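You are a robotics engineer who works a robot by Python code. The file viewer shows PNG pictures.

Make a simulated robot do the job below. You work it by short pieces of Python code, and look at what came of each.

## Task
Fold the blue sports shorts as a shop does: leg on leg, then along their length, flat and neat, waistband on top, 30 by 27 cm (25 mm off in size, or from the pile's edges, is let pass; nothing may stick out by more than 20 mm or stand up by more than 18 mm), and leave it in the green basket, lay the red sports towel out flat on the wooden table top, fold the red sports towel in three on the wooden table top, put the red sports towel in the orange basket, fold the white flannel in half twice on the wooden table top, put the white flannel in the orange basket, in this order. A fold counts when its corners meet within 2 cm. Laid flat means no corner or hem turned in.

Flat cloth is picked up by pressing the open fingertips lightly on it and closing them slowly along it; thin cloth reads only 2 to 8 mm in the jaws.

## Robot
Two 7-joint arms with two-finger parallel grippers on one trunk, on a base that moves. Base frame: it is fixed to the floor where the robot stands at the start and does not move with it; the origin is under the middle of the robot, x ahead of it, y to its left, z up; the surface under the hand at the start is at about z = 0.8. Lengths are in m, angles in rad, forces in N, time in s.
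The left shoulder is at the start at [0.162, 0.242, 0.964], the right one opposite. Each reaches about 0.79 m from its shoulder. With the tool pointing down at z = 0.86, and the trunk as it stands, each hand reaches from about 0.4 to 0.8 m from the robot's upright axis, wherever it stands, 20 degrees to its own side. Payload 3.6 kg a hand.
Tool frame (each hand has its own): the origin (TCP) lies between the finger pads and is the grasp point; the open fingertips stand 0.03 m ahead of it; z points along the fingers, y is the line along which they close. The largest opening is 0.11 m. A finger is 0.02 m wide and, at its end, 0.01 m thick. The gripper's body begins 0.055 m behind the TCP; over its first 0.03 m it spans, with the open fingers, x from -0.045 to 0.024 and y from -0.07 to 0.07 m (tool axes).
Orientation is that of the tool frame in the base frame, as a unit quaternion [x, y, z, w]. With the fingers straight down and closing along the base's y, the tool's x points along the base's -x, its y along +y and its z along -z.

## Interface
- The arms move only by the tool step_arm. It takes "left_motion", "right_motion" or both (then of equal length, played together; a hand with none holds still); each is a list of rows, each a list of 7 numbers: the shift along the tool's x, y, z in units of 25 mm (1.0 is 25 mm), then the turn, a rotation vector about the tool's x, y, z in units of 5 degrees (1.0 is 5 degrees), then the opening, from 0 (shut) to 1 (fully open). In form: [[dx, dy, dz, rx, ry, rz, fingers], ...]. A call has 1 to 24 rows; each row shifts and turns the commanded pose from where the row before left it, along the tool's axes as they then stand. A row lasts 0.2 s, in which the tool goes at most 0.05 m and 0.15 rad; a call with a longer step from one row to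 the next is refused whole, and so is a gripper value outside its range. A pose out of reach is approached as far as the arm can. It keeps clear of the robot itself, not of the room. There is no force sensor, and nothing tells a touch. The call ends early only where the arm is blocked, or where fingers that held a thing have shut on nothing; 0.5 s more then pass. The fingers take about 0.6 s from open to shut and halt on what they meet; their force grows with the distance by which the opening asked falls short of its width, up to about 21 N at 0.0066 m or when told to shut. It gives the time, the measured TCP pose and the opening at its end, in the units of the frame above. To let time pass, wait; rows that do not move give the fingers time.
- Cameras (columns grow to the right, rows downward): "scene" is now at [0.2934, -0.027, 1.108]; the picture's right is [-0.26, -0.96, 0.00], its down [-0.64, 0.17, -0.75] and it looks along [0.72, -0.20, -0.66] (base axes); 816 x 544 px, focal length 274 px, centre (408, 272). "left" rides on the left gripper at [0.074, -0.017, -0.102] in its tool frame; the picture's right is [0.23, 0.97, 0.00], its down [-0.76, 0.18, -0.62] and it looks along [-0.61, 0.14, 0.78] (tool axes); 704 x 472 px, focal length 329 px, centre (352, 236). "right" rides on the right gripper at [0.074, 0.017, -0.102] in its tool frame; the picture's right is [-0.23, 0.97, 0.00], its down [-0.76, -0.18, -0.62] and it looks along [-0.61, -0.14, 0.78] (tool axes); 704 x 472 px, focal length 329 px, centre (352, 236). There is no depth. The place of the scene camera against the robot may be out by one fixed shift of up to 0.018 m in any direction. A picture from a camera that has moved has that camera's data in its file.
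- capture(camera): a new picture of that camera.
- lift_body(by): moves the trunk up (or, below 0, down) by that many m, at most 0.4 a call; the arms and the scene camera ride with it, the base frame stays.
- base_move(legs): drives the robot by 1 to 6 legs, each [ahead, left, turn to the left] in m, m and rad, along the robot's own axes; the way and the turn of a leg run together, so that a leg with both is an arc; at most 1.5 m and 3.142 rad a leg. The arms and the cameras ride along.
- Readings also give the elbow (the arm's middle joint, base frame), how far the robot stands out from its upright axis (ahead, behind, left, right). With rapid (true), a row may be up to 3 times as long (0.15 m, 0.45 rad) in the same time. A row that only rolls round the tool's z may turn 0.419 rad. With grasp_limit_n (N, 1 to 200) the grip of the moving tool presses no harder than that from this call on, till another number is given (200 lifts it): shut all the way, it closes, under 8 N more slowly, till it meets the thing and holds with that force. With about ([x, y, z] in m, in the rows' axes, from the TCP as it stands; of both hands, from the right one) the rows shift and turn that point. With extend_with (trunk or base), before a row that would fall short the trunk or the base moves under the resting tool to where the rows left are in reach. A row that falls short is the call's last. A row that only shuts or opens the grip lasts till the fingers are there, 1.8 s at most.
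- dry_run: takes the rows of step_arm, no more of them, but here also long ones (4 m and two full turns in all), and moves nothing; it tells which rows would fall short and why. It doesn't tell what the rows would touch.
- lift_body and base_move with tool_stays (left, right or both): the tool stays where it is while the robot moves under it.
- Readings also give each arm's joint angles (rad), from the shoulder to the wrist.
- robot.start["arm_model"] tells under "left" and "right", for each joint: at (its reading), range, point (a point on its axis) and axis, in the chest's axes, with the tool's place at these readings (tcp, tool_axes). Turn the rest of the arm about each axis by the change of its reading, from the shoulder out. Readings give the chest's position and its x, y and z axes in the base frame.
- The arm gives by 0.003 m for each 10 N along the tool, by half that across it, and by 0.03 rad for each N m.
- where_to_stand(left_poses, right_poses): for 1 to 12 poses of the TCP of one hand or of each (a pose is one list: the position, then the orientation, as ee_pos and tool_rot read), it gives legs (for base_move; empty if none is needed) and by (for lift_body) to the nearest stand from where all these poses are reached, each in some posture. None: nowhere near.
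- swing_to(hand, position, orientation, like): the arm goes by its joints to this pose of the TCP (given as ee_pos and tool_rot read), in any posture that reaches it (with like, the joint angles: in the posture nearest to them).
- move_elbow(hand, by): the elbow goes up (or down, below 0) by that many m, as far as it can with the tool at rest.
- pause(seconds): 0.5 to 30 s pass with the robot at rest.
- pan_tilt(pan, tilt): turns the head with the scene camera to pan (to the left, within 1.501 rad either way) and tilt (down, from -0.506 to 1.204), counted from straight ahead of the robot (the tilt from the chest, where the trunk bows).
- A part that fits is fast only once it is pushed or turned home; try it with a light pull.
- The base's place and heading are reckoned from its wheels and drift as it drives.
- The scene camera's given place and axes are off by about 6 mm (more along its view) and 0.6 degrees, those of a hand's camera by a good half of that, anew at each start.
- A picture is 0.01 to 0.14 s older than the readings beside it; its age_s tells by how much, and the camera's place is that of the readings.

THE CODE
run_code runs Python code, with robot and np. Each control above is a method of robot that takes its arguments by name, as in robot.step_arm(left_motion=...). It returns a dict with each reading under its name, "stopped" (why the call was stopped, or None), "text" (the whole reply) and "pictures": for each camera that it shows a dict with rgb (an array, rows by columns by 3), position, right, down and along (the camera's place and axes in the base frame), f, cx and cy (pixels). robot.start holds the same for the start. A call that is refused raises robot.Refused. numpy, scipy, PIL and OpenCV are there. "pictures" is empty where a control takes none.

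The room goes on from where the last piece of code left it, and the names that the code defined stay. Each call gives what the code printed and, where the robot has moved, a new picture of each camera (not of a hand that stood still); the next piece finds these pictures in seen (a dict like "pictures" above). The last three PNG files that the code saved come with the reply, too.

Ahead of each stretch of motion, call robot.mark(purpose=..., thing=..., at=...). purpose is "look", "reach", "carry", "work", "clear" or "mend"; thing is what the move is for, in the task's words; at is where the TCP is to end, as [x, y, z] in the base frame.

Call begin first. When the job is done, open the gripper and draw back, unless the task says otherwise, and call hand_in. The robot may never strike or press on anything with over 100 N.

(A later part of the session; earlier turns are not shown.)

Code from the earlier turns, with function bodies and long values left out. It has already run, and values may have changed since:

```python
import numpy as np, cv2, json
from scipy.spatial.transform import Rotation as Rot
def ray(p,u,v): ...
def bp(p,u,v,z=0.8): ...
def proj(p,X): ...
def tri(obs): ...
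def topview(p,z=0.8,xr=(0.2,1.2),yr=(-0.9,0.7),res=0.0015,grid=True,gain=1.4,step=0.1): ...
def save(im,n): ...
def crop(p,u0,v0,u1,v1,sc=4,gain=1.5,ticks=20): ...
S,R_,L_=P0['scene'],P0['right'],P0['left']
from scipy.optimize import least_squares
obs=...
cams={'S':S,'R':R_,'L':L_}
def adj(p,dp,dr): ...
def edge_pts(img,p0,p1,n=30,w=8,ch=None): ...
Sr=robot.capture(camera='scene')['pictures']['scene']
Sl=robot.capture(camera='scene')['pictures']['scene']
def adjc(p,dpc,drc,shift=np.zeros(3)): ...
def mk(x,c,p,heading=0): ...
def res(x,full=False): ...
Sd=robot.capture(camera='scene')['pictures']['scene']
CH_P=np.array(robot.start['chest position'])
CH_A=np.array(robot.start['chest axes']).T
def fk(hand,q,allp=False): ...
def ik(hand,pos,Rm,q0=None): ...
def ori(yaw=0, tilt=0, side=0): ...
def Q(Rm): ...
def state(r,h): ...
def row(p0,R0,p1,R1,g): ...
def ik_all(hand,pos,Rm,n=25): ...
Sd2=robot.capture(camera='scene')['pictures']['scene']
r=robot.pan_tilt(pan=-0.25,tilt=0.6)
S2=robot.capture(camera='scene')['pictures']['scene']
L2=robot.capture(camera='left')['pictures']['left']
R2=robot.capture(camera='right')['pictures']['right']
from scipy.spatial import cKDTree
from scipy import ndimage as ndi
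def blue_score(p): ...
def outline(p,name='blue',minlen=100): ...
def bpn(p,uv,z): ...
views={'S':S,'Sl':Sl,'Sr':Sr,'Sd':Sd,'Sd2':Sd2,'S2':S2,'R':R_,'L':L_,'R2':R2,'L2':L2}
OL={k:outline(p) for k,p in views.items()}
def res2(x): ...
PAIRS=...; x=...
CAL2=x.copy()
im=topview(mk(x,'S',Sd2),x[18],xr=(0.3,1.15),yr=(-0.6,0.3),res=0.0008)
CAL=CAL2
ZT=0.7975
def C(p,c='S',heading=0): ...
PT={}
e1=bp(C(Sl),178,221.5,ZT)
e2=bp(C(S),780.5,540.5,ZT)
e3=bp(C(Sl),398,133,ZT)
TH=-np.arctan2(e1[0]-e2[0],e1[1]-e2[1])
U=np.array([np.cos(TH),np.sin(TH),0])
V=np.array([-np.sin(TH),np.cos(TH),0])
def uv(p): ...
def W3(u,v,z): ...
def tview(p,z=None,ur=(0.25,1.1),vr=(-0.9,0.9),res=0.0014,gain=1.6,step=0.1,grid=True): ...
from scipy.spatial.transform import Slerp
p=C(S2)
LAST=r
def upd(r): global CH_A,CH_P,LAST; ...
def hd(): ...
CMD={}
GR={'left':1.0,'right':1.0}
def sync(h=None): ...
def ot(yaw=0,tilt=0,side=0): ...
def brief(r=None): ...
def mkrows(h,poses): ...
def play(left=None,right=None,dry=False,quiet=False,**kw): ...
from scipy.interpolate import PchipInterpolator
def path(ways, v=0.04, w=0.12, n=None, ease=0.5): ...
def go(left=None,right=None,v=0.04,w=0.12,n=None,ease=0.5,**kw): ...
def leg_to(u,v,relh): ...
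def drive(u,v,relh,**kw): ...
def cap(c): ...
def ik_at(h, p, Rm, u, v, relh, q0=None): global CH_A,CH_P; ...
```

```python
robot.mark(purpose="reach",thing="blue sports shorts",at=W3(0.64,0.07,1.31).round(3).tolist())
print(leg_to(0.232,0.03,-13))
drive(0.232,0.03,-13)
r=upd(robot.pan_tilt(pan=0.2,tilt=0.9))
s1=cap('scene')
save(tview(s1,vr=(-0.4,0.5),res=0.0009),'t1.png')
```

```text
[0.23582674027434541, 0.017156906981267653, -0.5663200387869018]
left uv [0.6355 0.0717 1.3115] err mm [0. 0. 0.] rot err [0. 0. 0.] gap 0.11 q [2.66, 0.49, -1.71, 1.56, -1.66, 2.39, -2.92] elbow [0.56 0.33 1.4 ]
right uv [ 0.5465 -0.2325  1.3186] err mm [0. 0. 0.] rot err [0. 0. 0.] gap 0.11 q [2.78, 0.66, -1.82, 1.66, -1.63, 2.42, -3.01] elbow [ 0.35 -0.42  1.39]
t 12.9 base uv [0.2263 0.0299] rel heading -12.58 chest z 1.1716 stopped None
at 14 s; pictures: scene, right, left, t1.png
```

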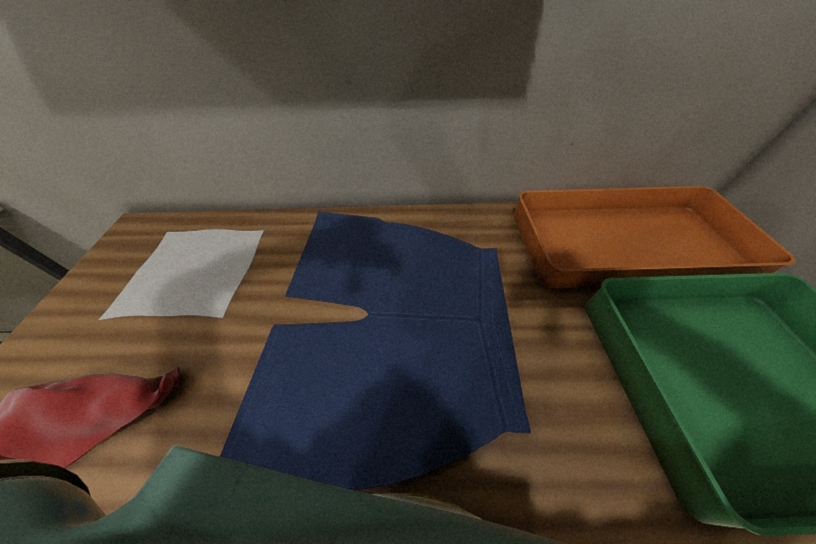

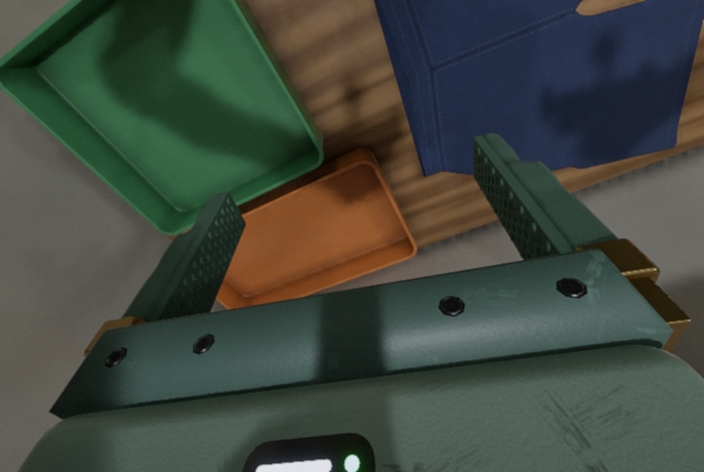

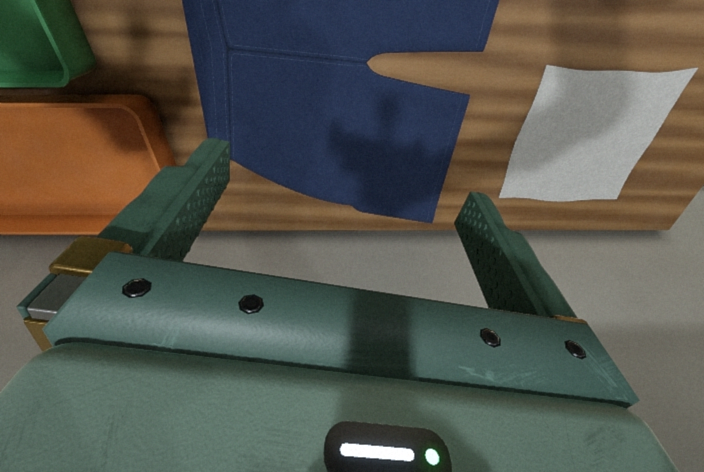

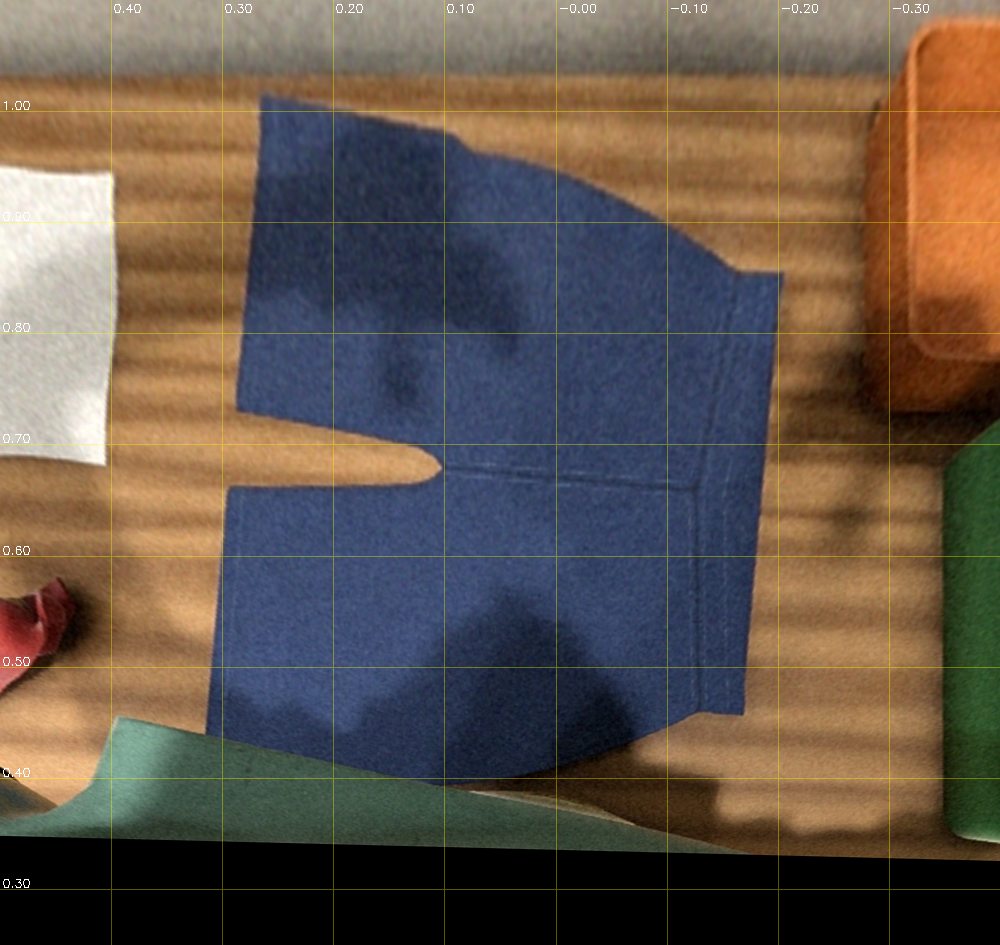

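```python
def tcp_for(c,Rm):
    # TCP pose such that the lowest edge of the fingertips is at c
    xs=Rm[:,0];k=-np.sign(xs[2]) if abs(xs[2])>0.02 else 0
    return np.array(c)-Rm[:,2]*0.03-xs*0.01*k
RL=ot(-6,28);RR=ot(-4.7,16)
gL=tcp_for(W3(0.988,0.230,ZT),RL);gR=tcp_for(W3(0.838,-0.166,ZT),RR)
up=np.array([0,0,1.])
print(uv(gL),uv(gR))
wl=[(W3(0.86,0.19,1.04),ot(-8,24),0.65),(gL+up*0.045-U*0.005,RL,0.455)]
wr=[(W3(0.74,-0.185,1.04),ot(-10,16),0.65),(gR+up*0.045,RR,0.455)]
go(wl+[(gL,RL,0.455)],wr+[(gR,RR,0.455)],dry=True)
```

```text
[0.98277411 0.23054926 0.82868314] [ 0.83933898 -0.16611008  0.82909422]
DRY every row is in reach
at 14 s; pictures: scene
```

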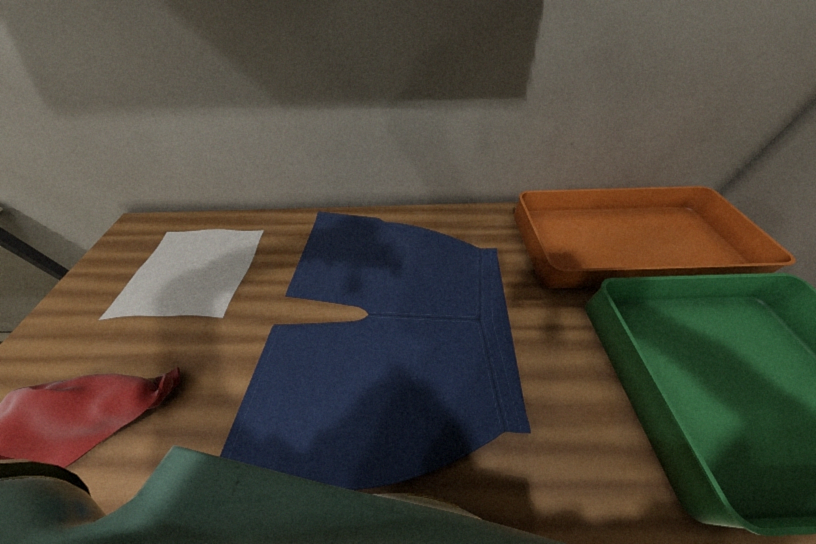

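```python
robot.mark(purpose="reach",thing="blue sports shorts",at=gL.round(3).tolist())
go(wl,wr)
def handview(h,p=None,half=0.09,z=None,gain=1.8,ctr=None):
    p=p or cap(h);tp,Rm=state(LAST,h);c=uv(tp) if ctr is None else ctr
    ur=(c[0]-half,c[0]+half);vr=(c[1]-half,c[1]+half);res=half*2/600
    im=tview(p,z=z,ur=ur,vr=vr,res=res,step=0.02,gain=gain)
    g=LAST[h+'_finger_gap']
    for sgn in(-1,1):
        pts=[uv(tp+Rm@np.array([x,sgn*(g/2+y),0.03])) for x,y in((-.01,0),(.01,0),(.01,.01),(-.01,.01))]
        cv2.polylines(im,[np.array([[(vr[1]-a[1])/res,(ur[1]-a[0])/res] for a in pts]).round().astype(np.int32)],True,(255,0,0),1)
    return im
save(np.hstack([handview('left'),handview('right')]),'h.png')
```

```text
left uv [0.9781 0.2304 0.8752] err mm [ 0.3 -0.1  1.5] rot err [-0.1 -0.1 -0. ] gap 0.049 q [1.61, 0.7, -1.8, 1.08, -2.07, 0.98, -2.75] elbow [0.65 0.37 1.13]
right uv [ 0.8392 -0.1658  0.874 ] err mm [-0.2  0.3 -0.1] rot err [0.3 0.1 0.2] gap 0.049 q [1.68, 0.15, -1.89, 1.04, -2.01, 1.25, -2.66] elbow [ 0.55 -0.31  1.14]
t 19.1 base uv [0.2261 0.0299] rel heading -12.58 chest z 1.1716 stopped None
at 19 s; pictures: scene, right, left, h.png
```

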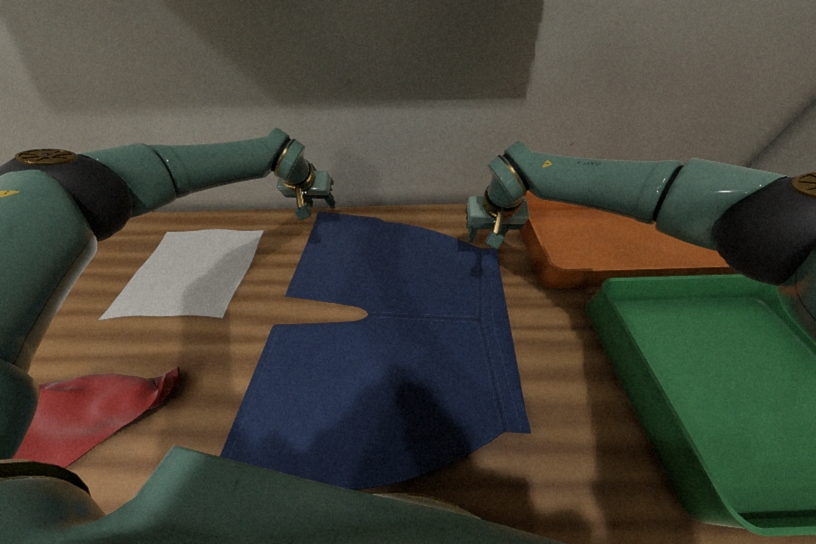

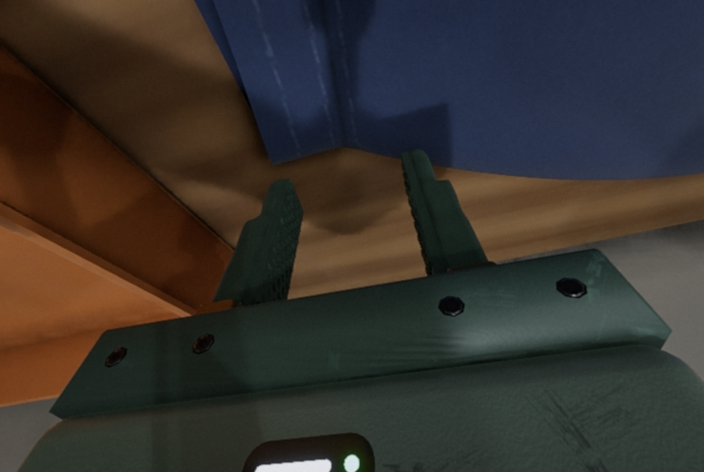

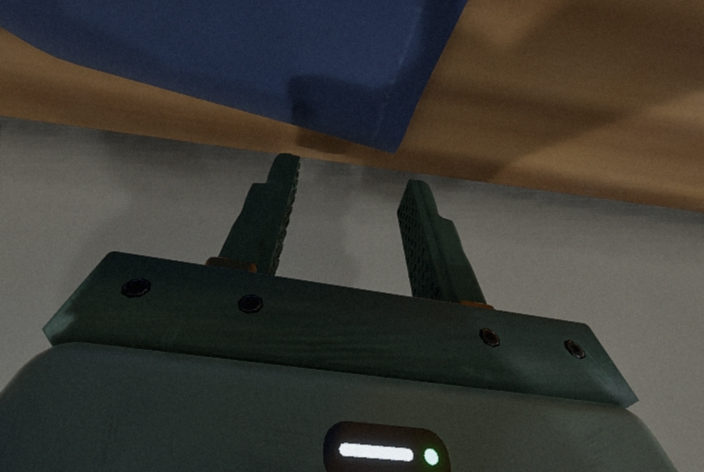

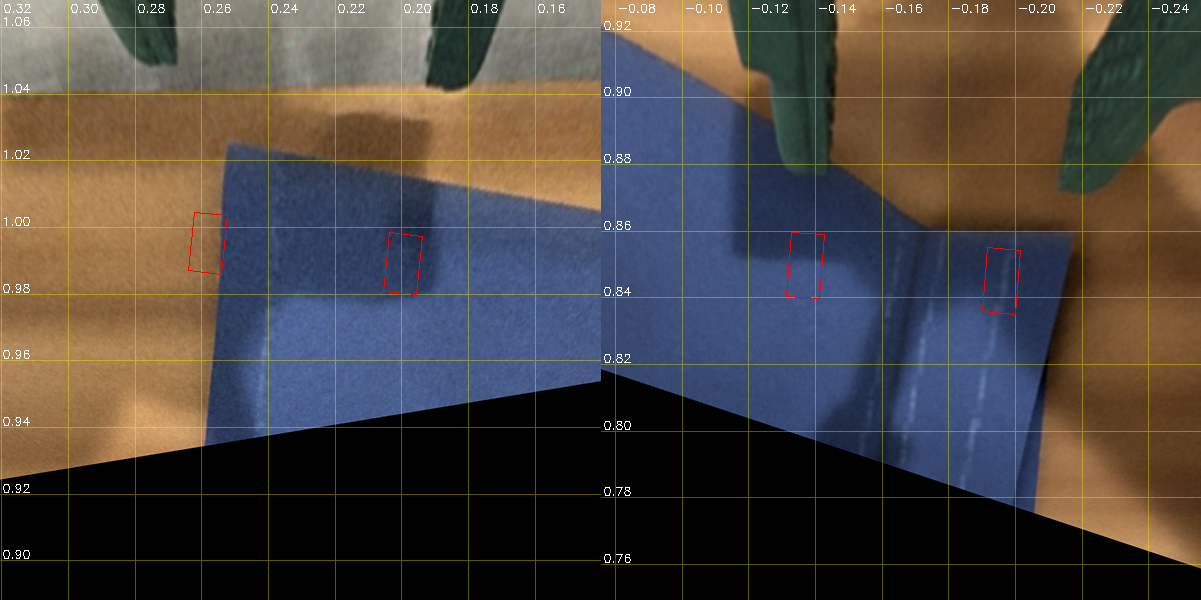

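```python
def tipov(h,p,box=(230,100,480,260),sc=4,gain=3):
    tp,Rm=state(LAST,h);g=LAST[h+'_finger_gap']
    im=crop(p,*box,sc=sc,gain=gain)
    for sgn in(-1,1):
        for z in(0.03,0.0):
            pts=[proj(p,tp+Rm@np.array([x,sgn*(g/2+y),z])) for x,y in((-.01,0),(.01,0),(.01,.01),(-.01,.01))]
            cv2.polylines(im,[((np.array(pts)-box[:2])*sc).round().astype(np.int32)],True,(255,0,0),1)
    return im
l1=cap('left');r1=cap('right');s1b=cap('scene')
save(np.vstack([tipov('left',l1),tipov('right',r1)]),'a.png')
save(np.vstack([tipov('left',s1b,(270,170,370,240),8,2.2),tipov('right',s1b,(440,200,540,270),8,2.2)]),'b.png')
```

```text
at 19 s; pictures: a.png, b.png
```

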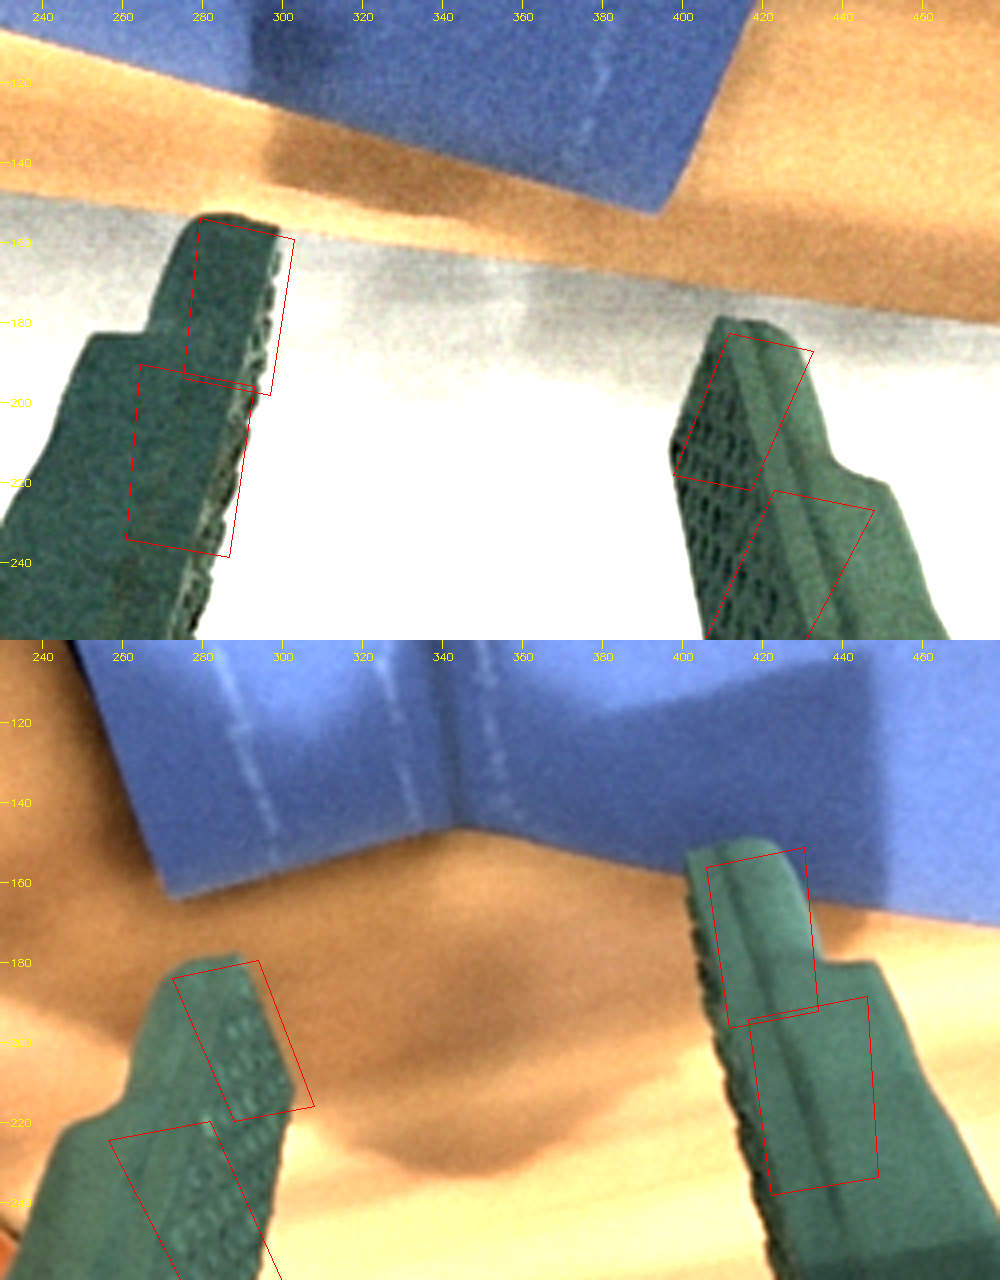

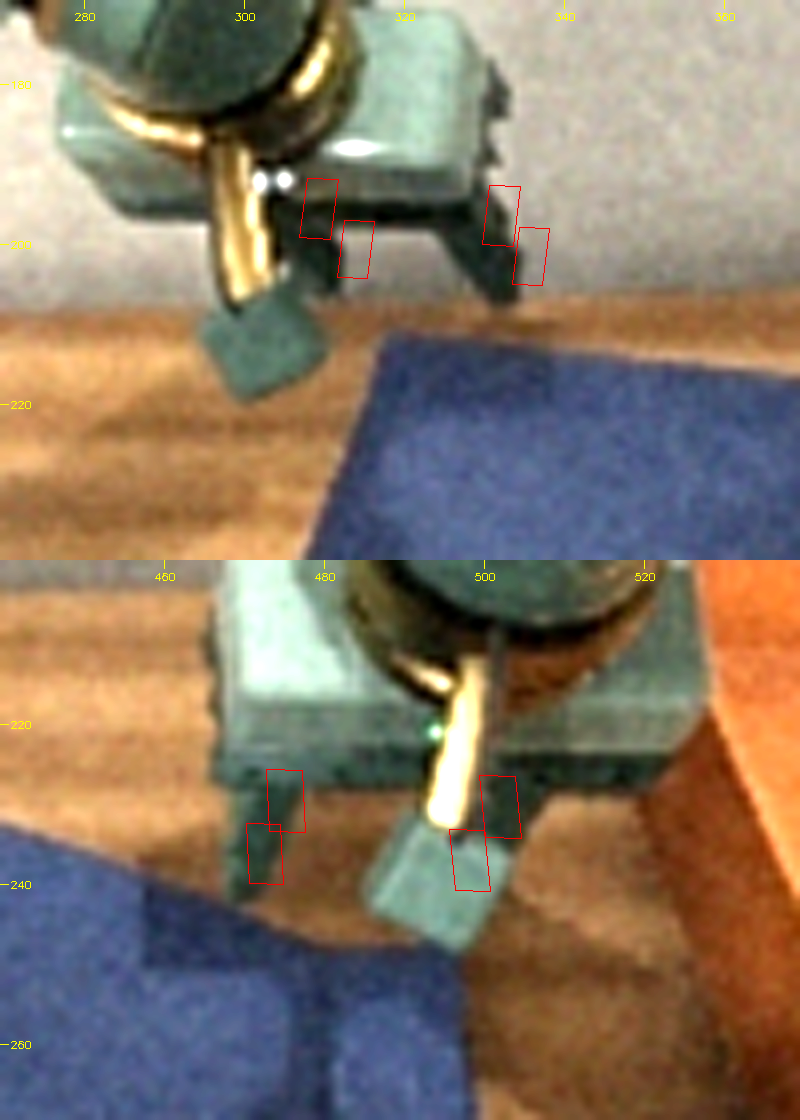

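```python
gL=tcp_for(W3(0.994,0.217,0.805),RL);gR=tcp_for(W3(0.838,-0.172,0.805),RR)
robot.mark(purpose="reach",thing="blue sports shorts",at=gL.round(3).tolist())
go([(gL+up*0.012,RL,0.455),(gL,RL,0.455)],[(gR+up*0.012,RR,0.455),(gR,RR,0.455)],v=0.01)
l2=cap('left');r2=cap('right')
save(np.vstack([tipov('left',l2,(230,90,480,250)),tipov('right',r2,(230,90,480,250))]),'a.png')
```

```text
left uv [0.9893 0.2175 0.8379] err mm [ 0.5 -0.1  1.7] rot err [-0.1 -0.1 -0. ] gap 0.049 q [1.52, 0.6, -1.78, 0.9, -2.03, 0.9, -2.8] elbow [0.65 0.34 1.11]
right uv [ 0.8398 -0.1715  0.8372] err mm [0.5 0.6 0.6] rot err [0.1 0.1 0.1] gap 0.049 q [1.6, 0.13, -1.9, 0.96, -2.02, 1.18, -2.67] elbow [ 0.55 -0.3   1.12]
t 20.6 base uv [0.2261 0.0299] rel heading -12.58 chest z 1.1718 stopped None
at 21 s; pictures: scene, right, left, a.png
```

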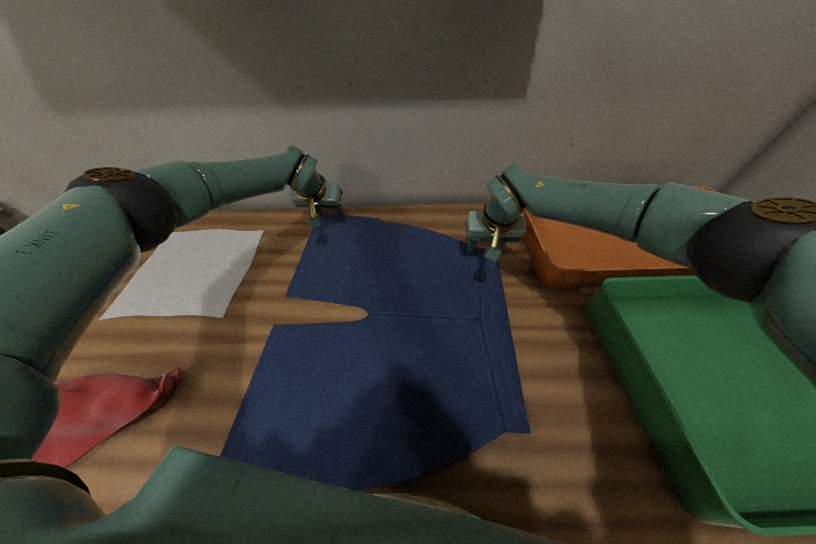

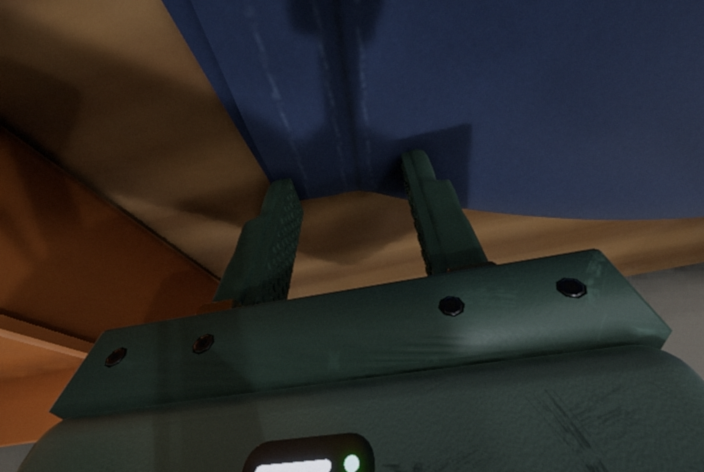

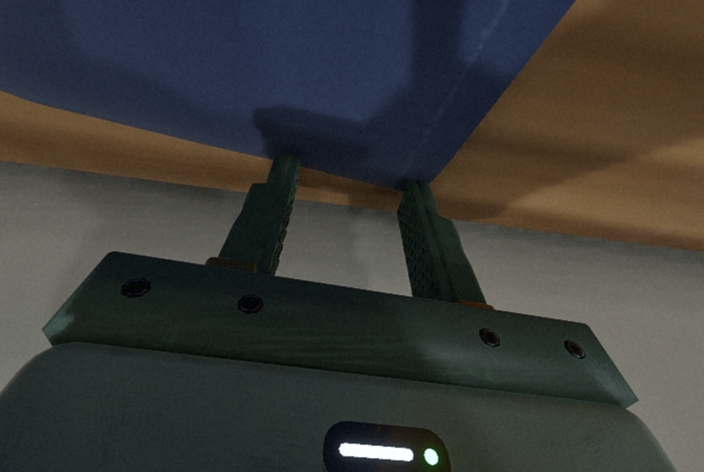

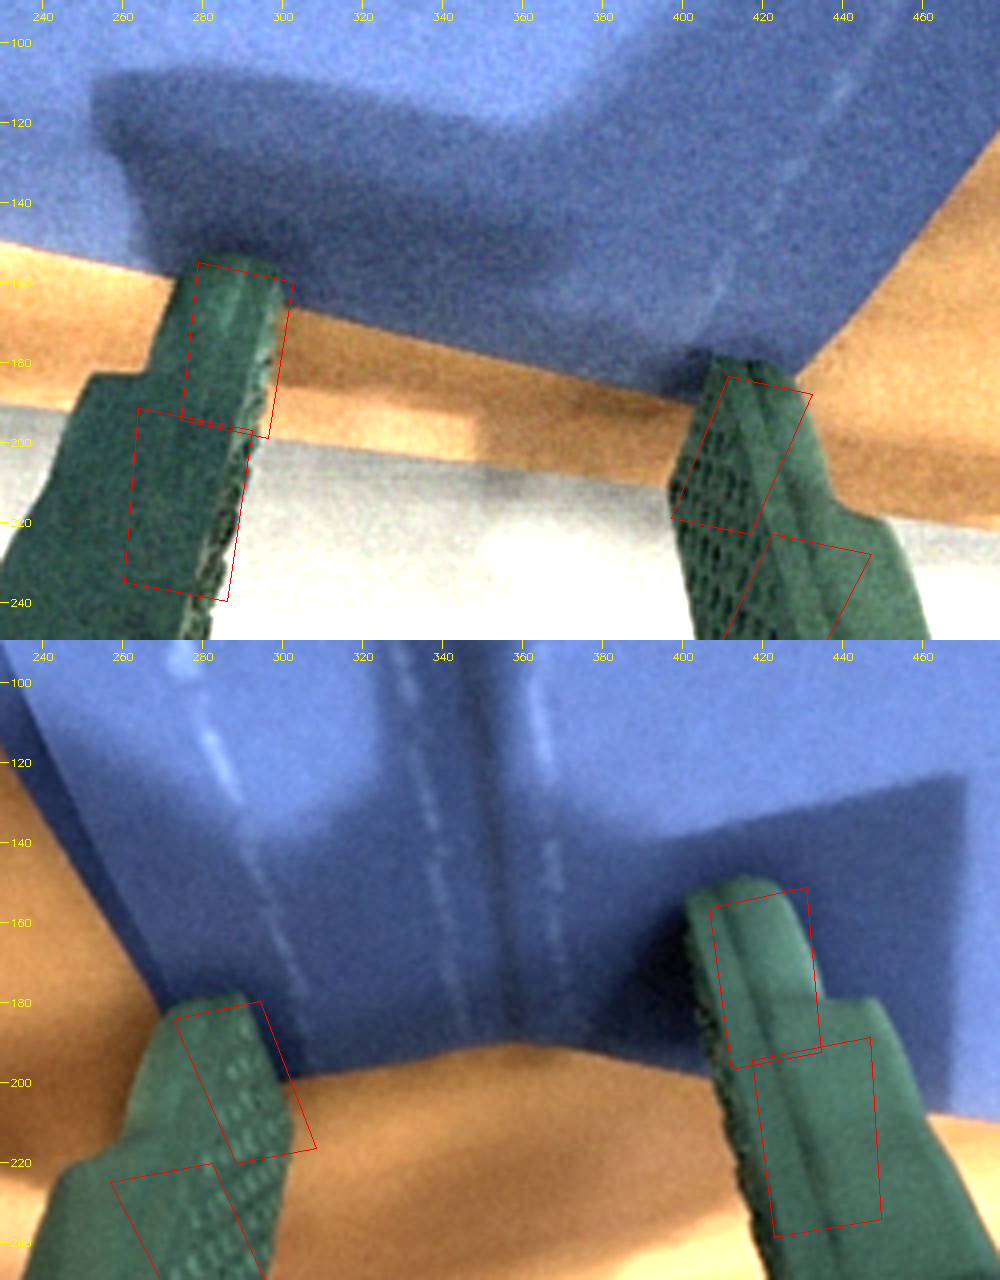

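```python
for z in(0.79,0.795,0.80,0.805,0.81):
    print(z,'L outer edge',[uv(bp(p,*a,z))[:2].round(4) for p,a in((l1,(240,110)),(l1,(394,153)),(l2,(240,152)),(l2,(400,190)))],'hem',[uv(bp(p,*a,z))[:2].round(4) for p,a in((l1,(417,105)),(l2,(432,182)),(l2,(478,125)))])
for z in(0.79,0.795,0.80,0.805,0.81):
    print(z,'table edge',[uv(bp(p,*a,z))[:2].round(4) for p,a in((l1,(350,164)),(l2,(350,204)))],'R notch',[uv(bp(p,*a,z))[:2].round(4) for p,a in((r1,(344,146.5)),(r2,(358,190.5)))])
print(tri([(r1,344,146.5),(r2,358,190.5)]))
```

```text
0.79 L outer edge [array([1.0168, 0.1574]), array([1.0338, 0.2531]), array([1.0162, 0.1564]), array([1.0288, 0.2424])] hem [array([0.9923, 0.2565]), array([1.0168, 0.2567]), array([0.9734, 0.2616])]
0.795 L outer edge [array([1.0113, 0.1598]), array([1.0277, 0.252 ]), array([1.0092, 0.1592]), array([1.0212, 0.2409])] hem [array([0.9877, 0.2553]), array([1.0098, 0.2545]), array([0.9685, 0.2591])]
0.8 L outer edge [array([1.0058, 0.1623]), array([1.0216, 0.251 ]), array([1.0022, 0.1619]), array([1.0136, 0.2394])] hem [array([0.9831, 0.2542]), array([1.0028, 0.2522]), array([0.9636, 0.2566])]
0.805 L outer edge [array([1.0002, 0.1647]), array([1.0154, 0.25  ]), array([0.9952, 0.1646]), array([1.0059, 0.2378])] hem [array([0.9784, 0.253 ]), array([0.9957, 0.25  ]), array([0.9588, 0.2541])]
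0.81 L outer edge [array([0.9947, 0.1671]), array([1.0093, 0.2489]), array([0.9882, 0.1673]), array([0.9983, 0.2363])] hem [array([0.9738, 0.2518]), array([0.9887, 0.2478]), array([0.9539, 0.2516])]
0.79 table edge [array([1.0525, 0.226 ]), array([1.0526, 0.2165])] R notch [array([ 0.8665, -0.1751]), array([ 0.8681, -0.1753])]
0.795 table edge [array([1.0457, 0.226 ]), array([1.0438, 0.2163])] R notch [array([ 0.8626, -0.174 ]), array([ 0.863 , -0.1741])]
0.8 table edge [array([1.0389, 0.2259]), array([1.035, 0.216])] R notch [array([ 0.8587, -0.1729]), array([ 0.8579, -0.173 ])]
0.805 table edge [array([1.0321, 0.2258]), array([1.0261, 0.2158])] R notch [array([ 0.8549, -0.1719]), array([ 0.8529, -0.1718])]
0.81 table edge [array([1.0253, 0.2258]), array([1.0173, 0.2155])] R notch [array([ 0.851 , -0.1708]), array([ 0.8478, -0.1707])]
(array([ 0.75342115, -0.45206395,  0.79670287]), [array([-0.1,  0.1]), array([ 0.1, -0. ])])
at 21 s; pictures: none, as the robot has not moved
```

```python
print([uv(bp(r2,*a,0.80))[:2].round(4) for a in((270,180),(238,125))])
RL=ot(-6,29)
gL=tcp_for(W3(1.005,0.218,0.792),RL);gR=tcp_for(W3(0.842,-0.171,0.792),RR)
go([(gL+up*0.006,RL,0.455),(gL,RL,0.455)],[(gR+up*0.006,RR,0.455),(gR,RR,0.455)],v=0.005)
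l3=cap('left');r3=cap('right')
save(np.vstack([tipov('left',l3,(230,90,480,250)),tipov('right',r3,(230,90,480,250))]),'a.png')
```

```text
[array([ 0.8372, -0.2087]), array([ 0.8073, -0.206 ])]
left uv [0.9977 0.218  0.8363] err mm [-1.6 -0.6 13.2] rot err [-0.5 -0.5  0. ] gap 0.049 q [1.49, 0.55, -1.75, 0.8, -1.99, 0.86, -2.85] elbow [0.65 0.33 1.1 ]
right uv [ 0.8416 -0.1706  0.8358] err mm [-1.7  0.5 12.2] rot err [-0.4 -0.3  0.1] gap 0.0492 q [1.59, 0.1, -1.9, 0.91, -2.01, 1.18, -2.69] elbow [ 0.55 -0.29  1.12]
t 21.7 base uv [0.226  0.0299] rel heading -12.58 chest z 1.1725 stopped None
at 22 s; pictures: scene, left, a.png
```

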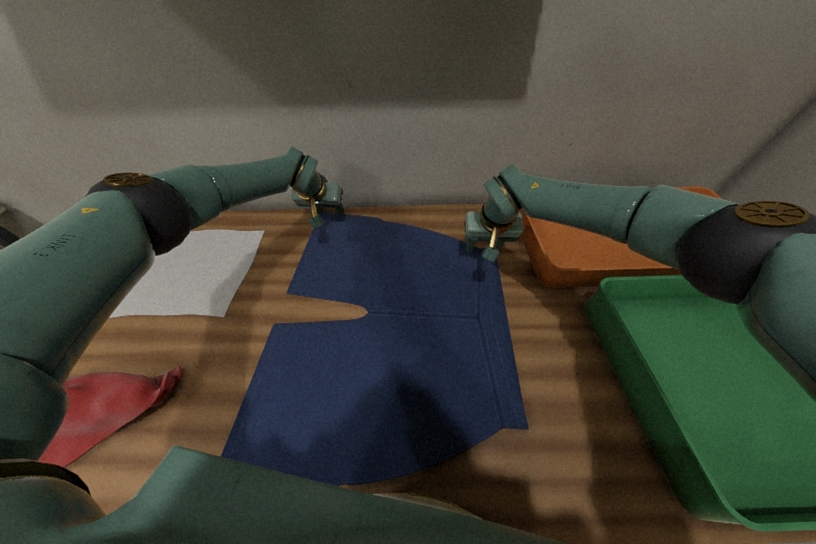

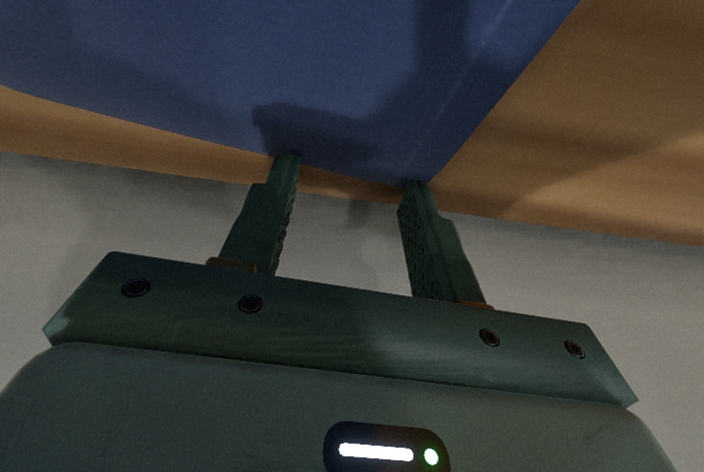

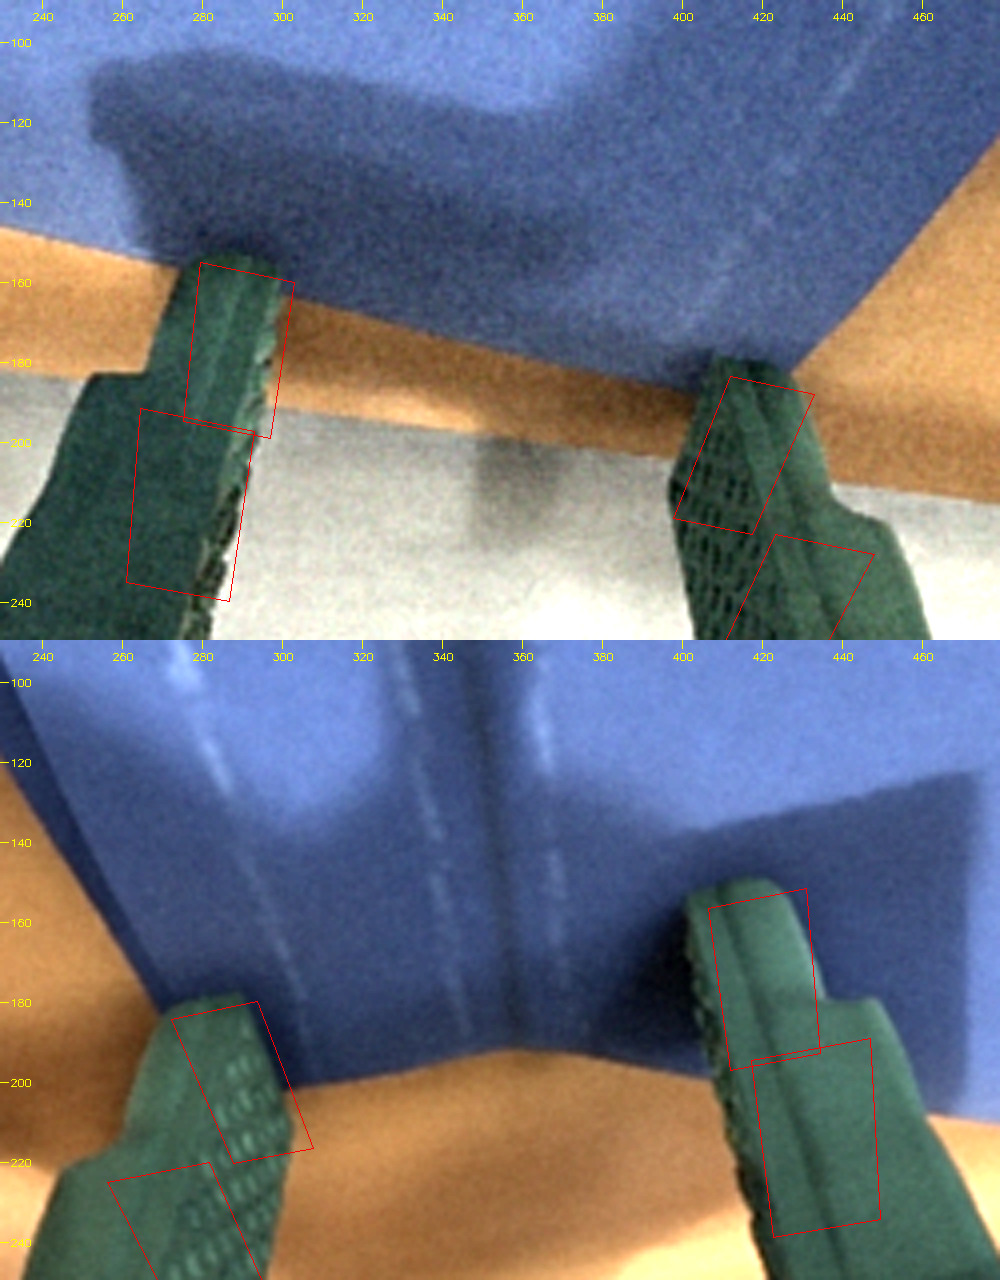

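```python
robot.mark(purpose="mend",thing="blue sports shorts",at=tcp_for(W3(0.996,0.218,0.803),RL).round(3).tolist())
gL=tcp_for(W3(0.995,0.218,0.8025),RL);gR=tcp_for(W3(0.841,-0.171,0.802),RR)
pl=[tcp_for(W3(a,0.218,z),RL) for a,z in((1.004,0.802),(1.002,0.810),(0.997,0.812),(0.995,0.808),(0.995,0.8025))]
pr=[tcp_for(W3(0.841,-0.171,z),RR) for z in(0.798,0.802,0.802,0.802,0.802)]
play([(p,RL,0.455) for p in pl],[(p,RR,0.455) for p in pr])
l3=cap('left');r3=cap('right')
save(np.vstack([tipov('left',l3,(230,90,480,250)),tipov('right',r3,(230,90,480,250))]),'a.png')
```

```text
left uv [0.9897 0.2187 0.8373] err mm [0.5 0.1 3.7] rot err [-0.1 -0.3 -0. ] gap 0.0488 q [1.52, 0.6, -1.78, 0.91, -2.04, 0.88, -2.77] elbow [0.65 0.34 1.1 ]
right uv [ 0.8421 -0.1706  0.8363] err mm [-0.2  0.5  2.7] rot err [-0.1  0.2  0.1] gap 0.0492 q [1.6, 0.11, -1.9, 0.94, -2.01, 1.18, -2.68] elbow [ 0.55 -0.3   1.12]
t 23.2 base uv [0.2261 0.0299] rel heading -12.58 chest z 1.1719 stopped None
at 23 s; pictures: scene, left, a.png
```

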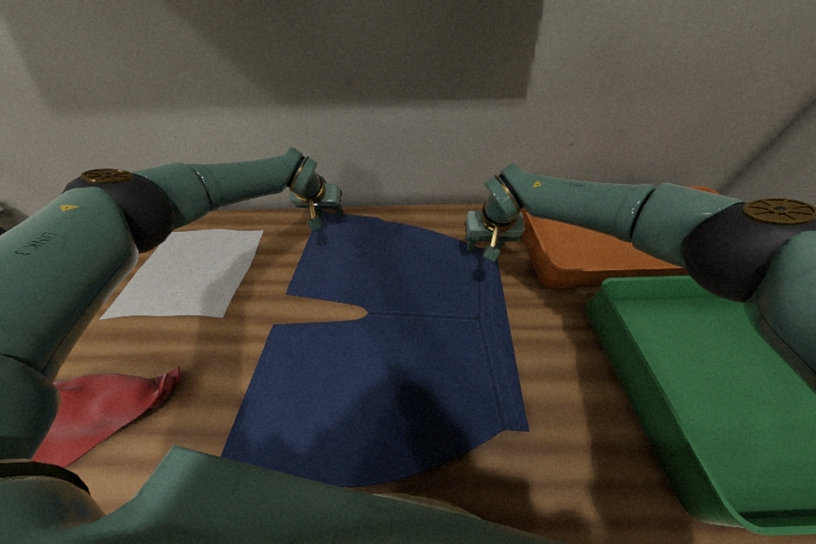

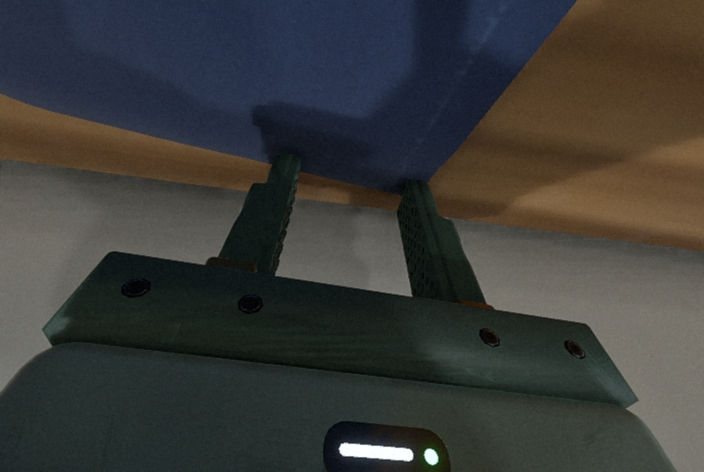

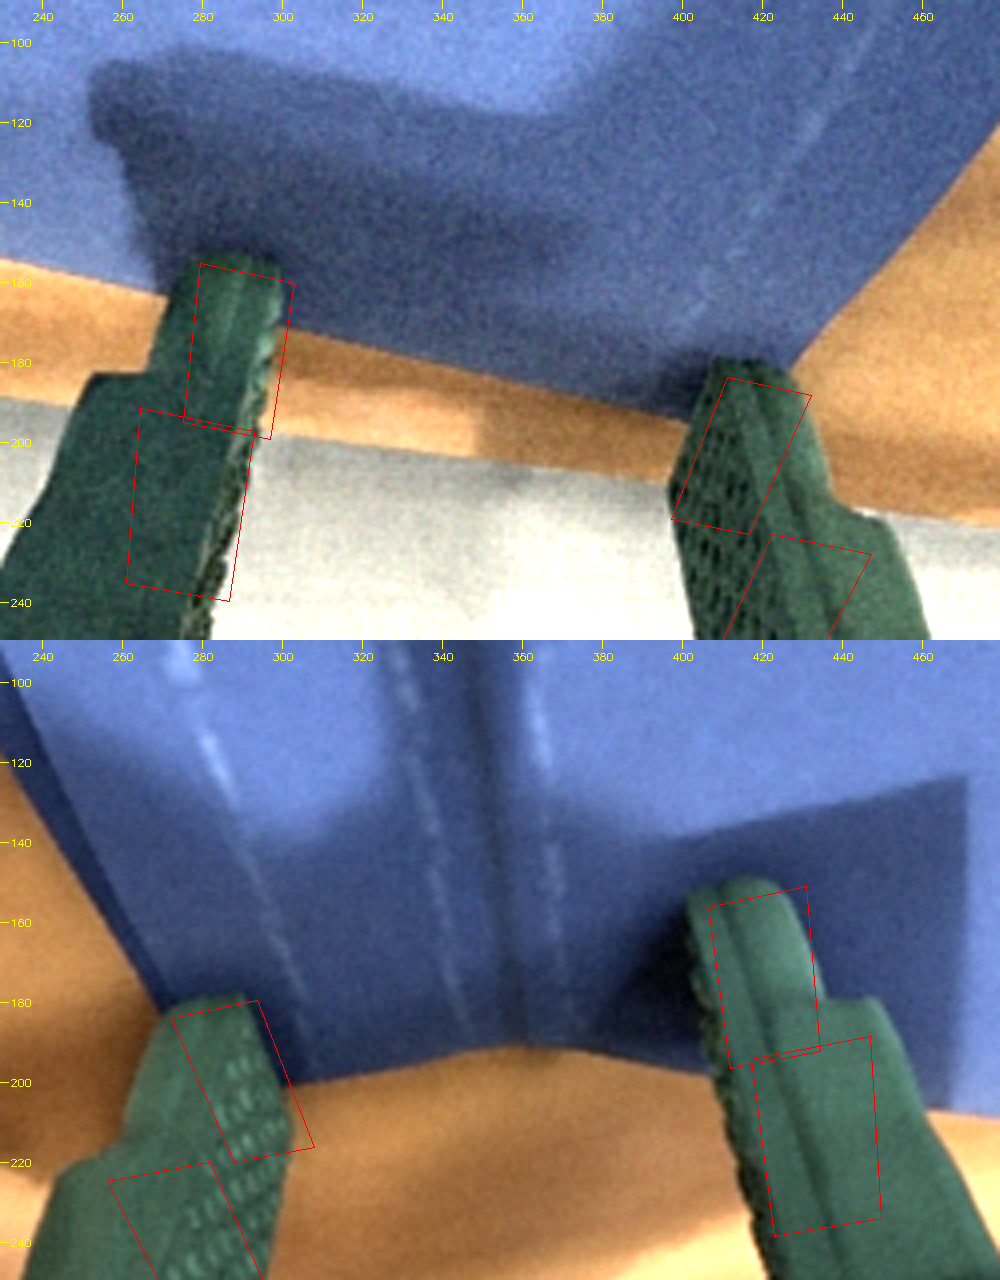

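```python
def pinch_poses(h,shift,n=6,g1=0.13):
    p,Rm=CMD[h];g0=GR[h];out=[]
    tot=(g0*0.11-0.005)
    for i in range(1,n+1):
        g=g0+(g1-g0)*i/n
        out.append((p+shift*((g0-g)*0.11/tot),Rm,g))
    out+=[(p+shift,Rm,0.0),(p+shift,Rm,0.0)]
    return out
robot.mark(purpose="work",thing="blue sports shorts",at=gL.round(3).tolist())
play(pinch_poses('left',-RL[:,1]*0.020),pinch_poses('right',RR[:,1]*0.020))
l3=cap('left');r3=cap('right')
save(np.vstack([tipov('left',l3,(230,90,480,250)),tipov('right',r3,(230,90,480,250))]),'a.png')
```

```text
left uv [0.9873 0.1988 0.8371] err mm [0.2 0.1 3.5] rot err [-0.  -0.2  0. ] gap 0.0034 q [1.52, 0.57, -1.79, 0.92, -2.07, 0.9, -2.72] elbow [0.65 0.33 1.1 ]
right uv [ 0.8437 -0.1511  0.8364] err mm [-0.3  0.1  2.8] rot err [-0.5 -0.2  0.1] gap 0.0102 q [1.6, 0.06, -1.9, 0.92, -2.02, 1.19, -2.66] elbow [ 0.55 -0.28  1.12]
t 25.2 base uv [0.2261 0.0299] rel heading -12.58 chest z 1.1718 stopped None
at 25 s; pictures: scene, right, left, a.png
```

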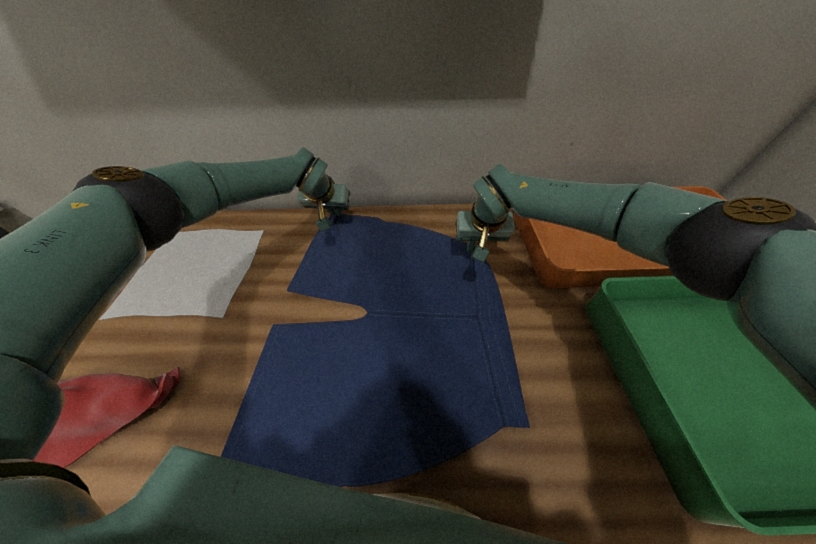

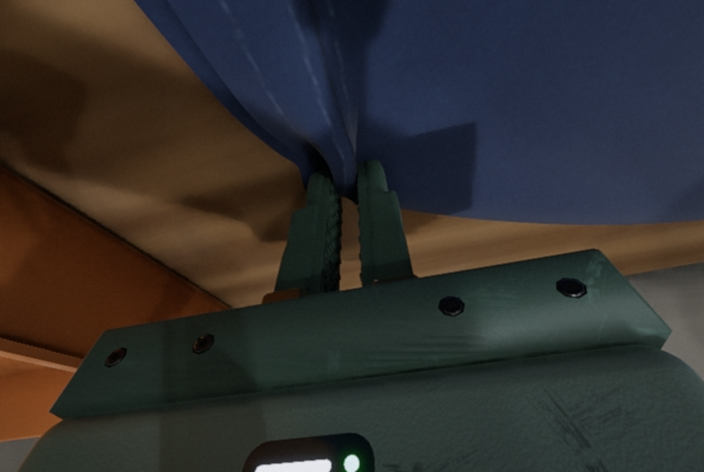

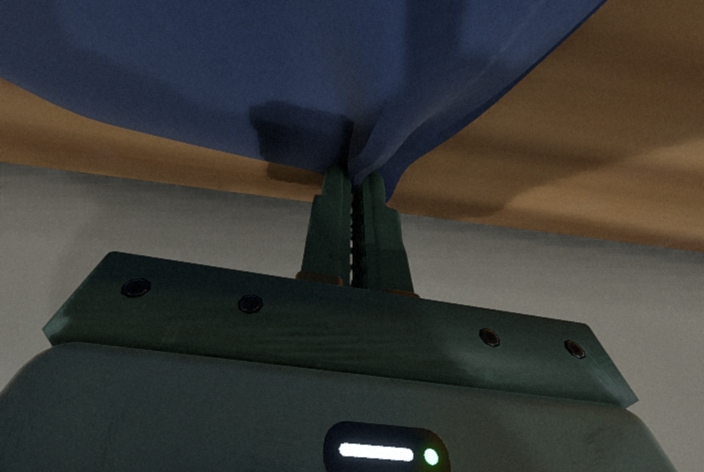

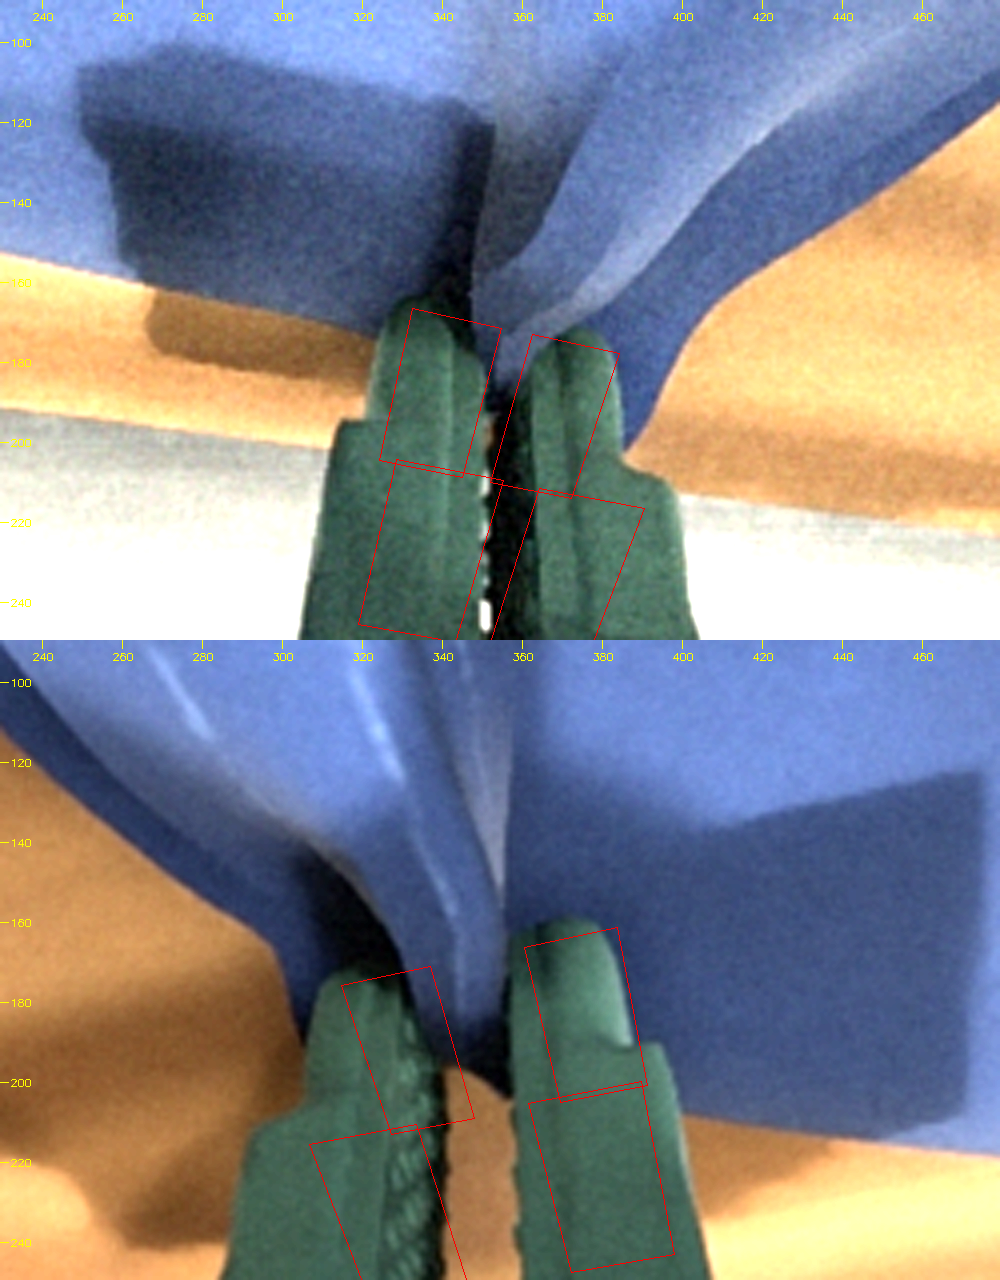

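```python
a47=np.radians(4.7)
NF=U*np.cos(a47)-V*np.sin(a47);DF=U*np.sin(a47)+V*np.cos(a47)
E0=W3(0.683,0.095,0)
def sw(p): return np.array([(p-E0)@DF,(p-E0)@NF,p[2]])
def SW(s,w,z): return E0+DF*s+NF*w+up*z
def tipof(h,off=0.025): p,Rm=CMD[h];return p+Rm[:,2]*off
tL,tR=tipof('left'),tipof('right');print(sw(tL),sw(tR))
sL,wL,zL=sw(tL);sR,wR,zR=sw(tR);zL+=0.003;zR+=0.003
def at_tip(s,w,z,Rm,g=0.0,off=0.025): return (SW(s,w,z)-Rm[:,2]*off,Rm,g)
robot.mark(purpose="work",thing="blue sports shorts",at=SW(sL,0.13,zL+0.27).round(3).tolist())
go([at_tip(sL,wL-0.003,zL+0.015,RL),at_tip(sL,wL-0.035,zL+0.09,ot(-7,26))],[at_tip(sR,wR-0.002,zR+0.012,RR),at_tip(sR,wR-0.02,zR+0.055,ot(-7,16))],v=0.02)
```

```text
[0.12801293 0.3067392  0.81172119] [-0.23215926  0.18749878  0.80956268]
left uv [0.9531 0.2024 0.9283] err mm [-0.3  0.8  1.1] rot err [ 0.1 -0.1 -0.1] gap 0.0032 q [1.75, 0.74, -1.84, 1.27, -2.1, 1.14, -2.71] elbow [0.64 0.38 1.17]
right uv [ 0.8241 -0.1496  0.8923] err mm [-0.  -0.4  0.7] rot err [-0.2 -0.   0.3] gap 0.01 q [1.73, 0.16, -1.91, 1.16, -2.04, 1.29, -2.52] elbow [ 0.55 -0.31  1.16]
t 26.9 base uv [0.2261 0.0299] rel heading -12.58 chest z 1.1719 stopped None
at 27 s; pictures: scene, right, left
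```

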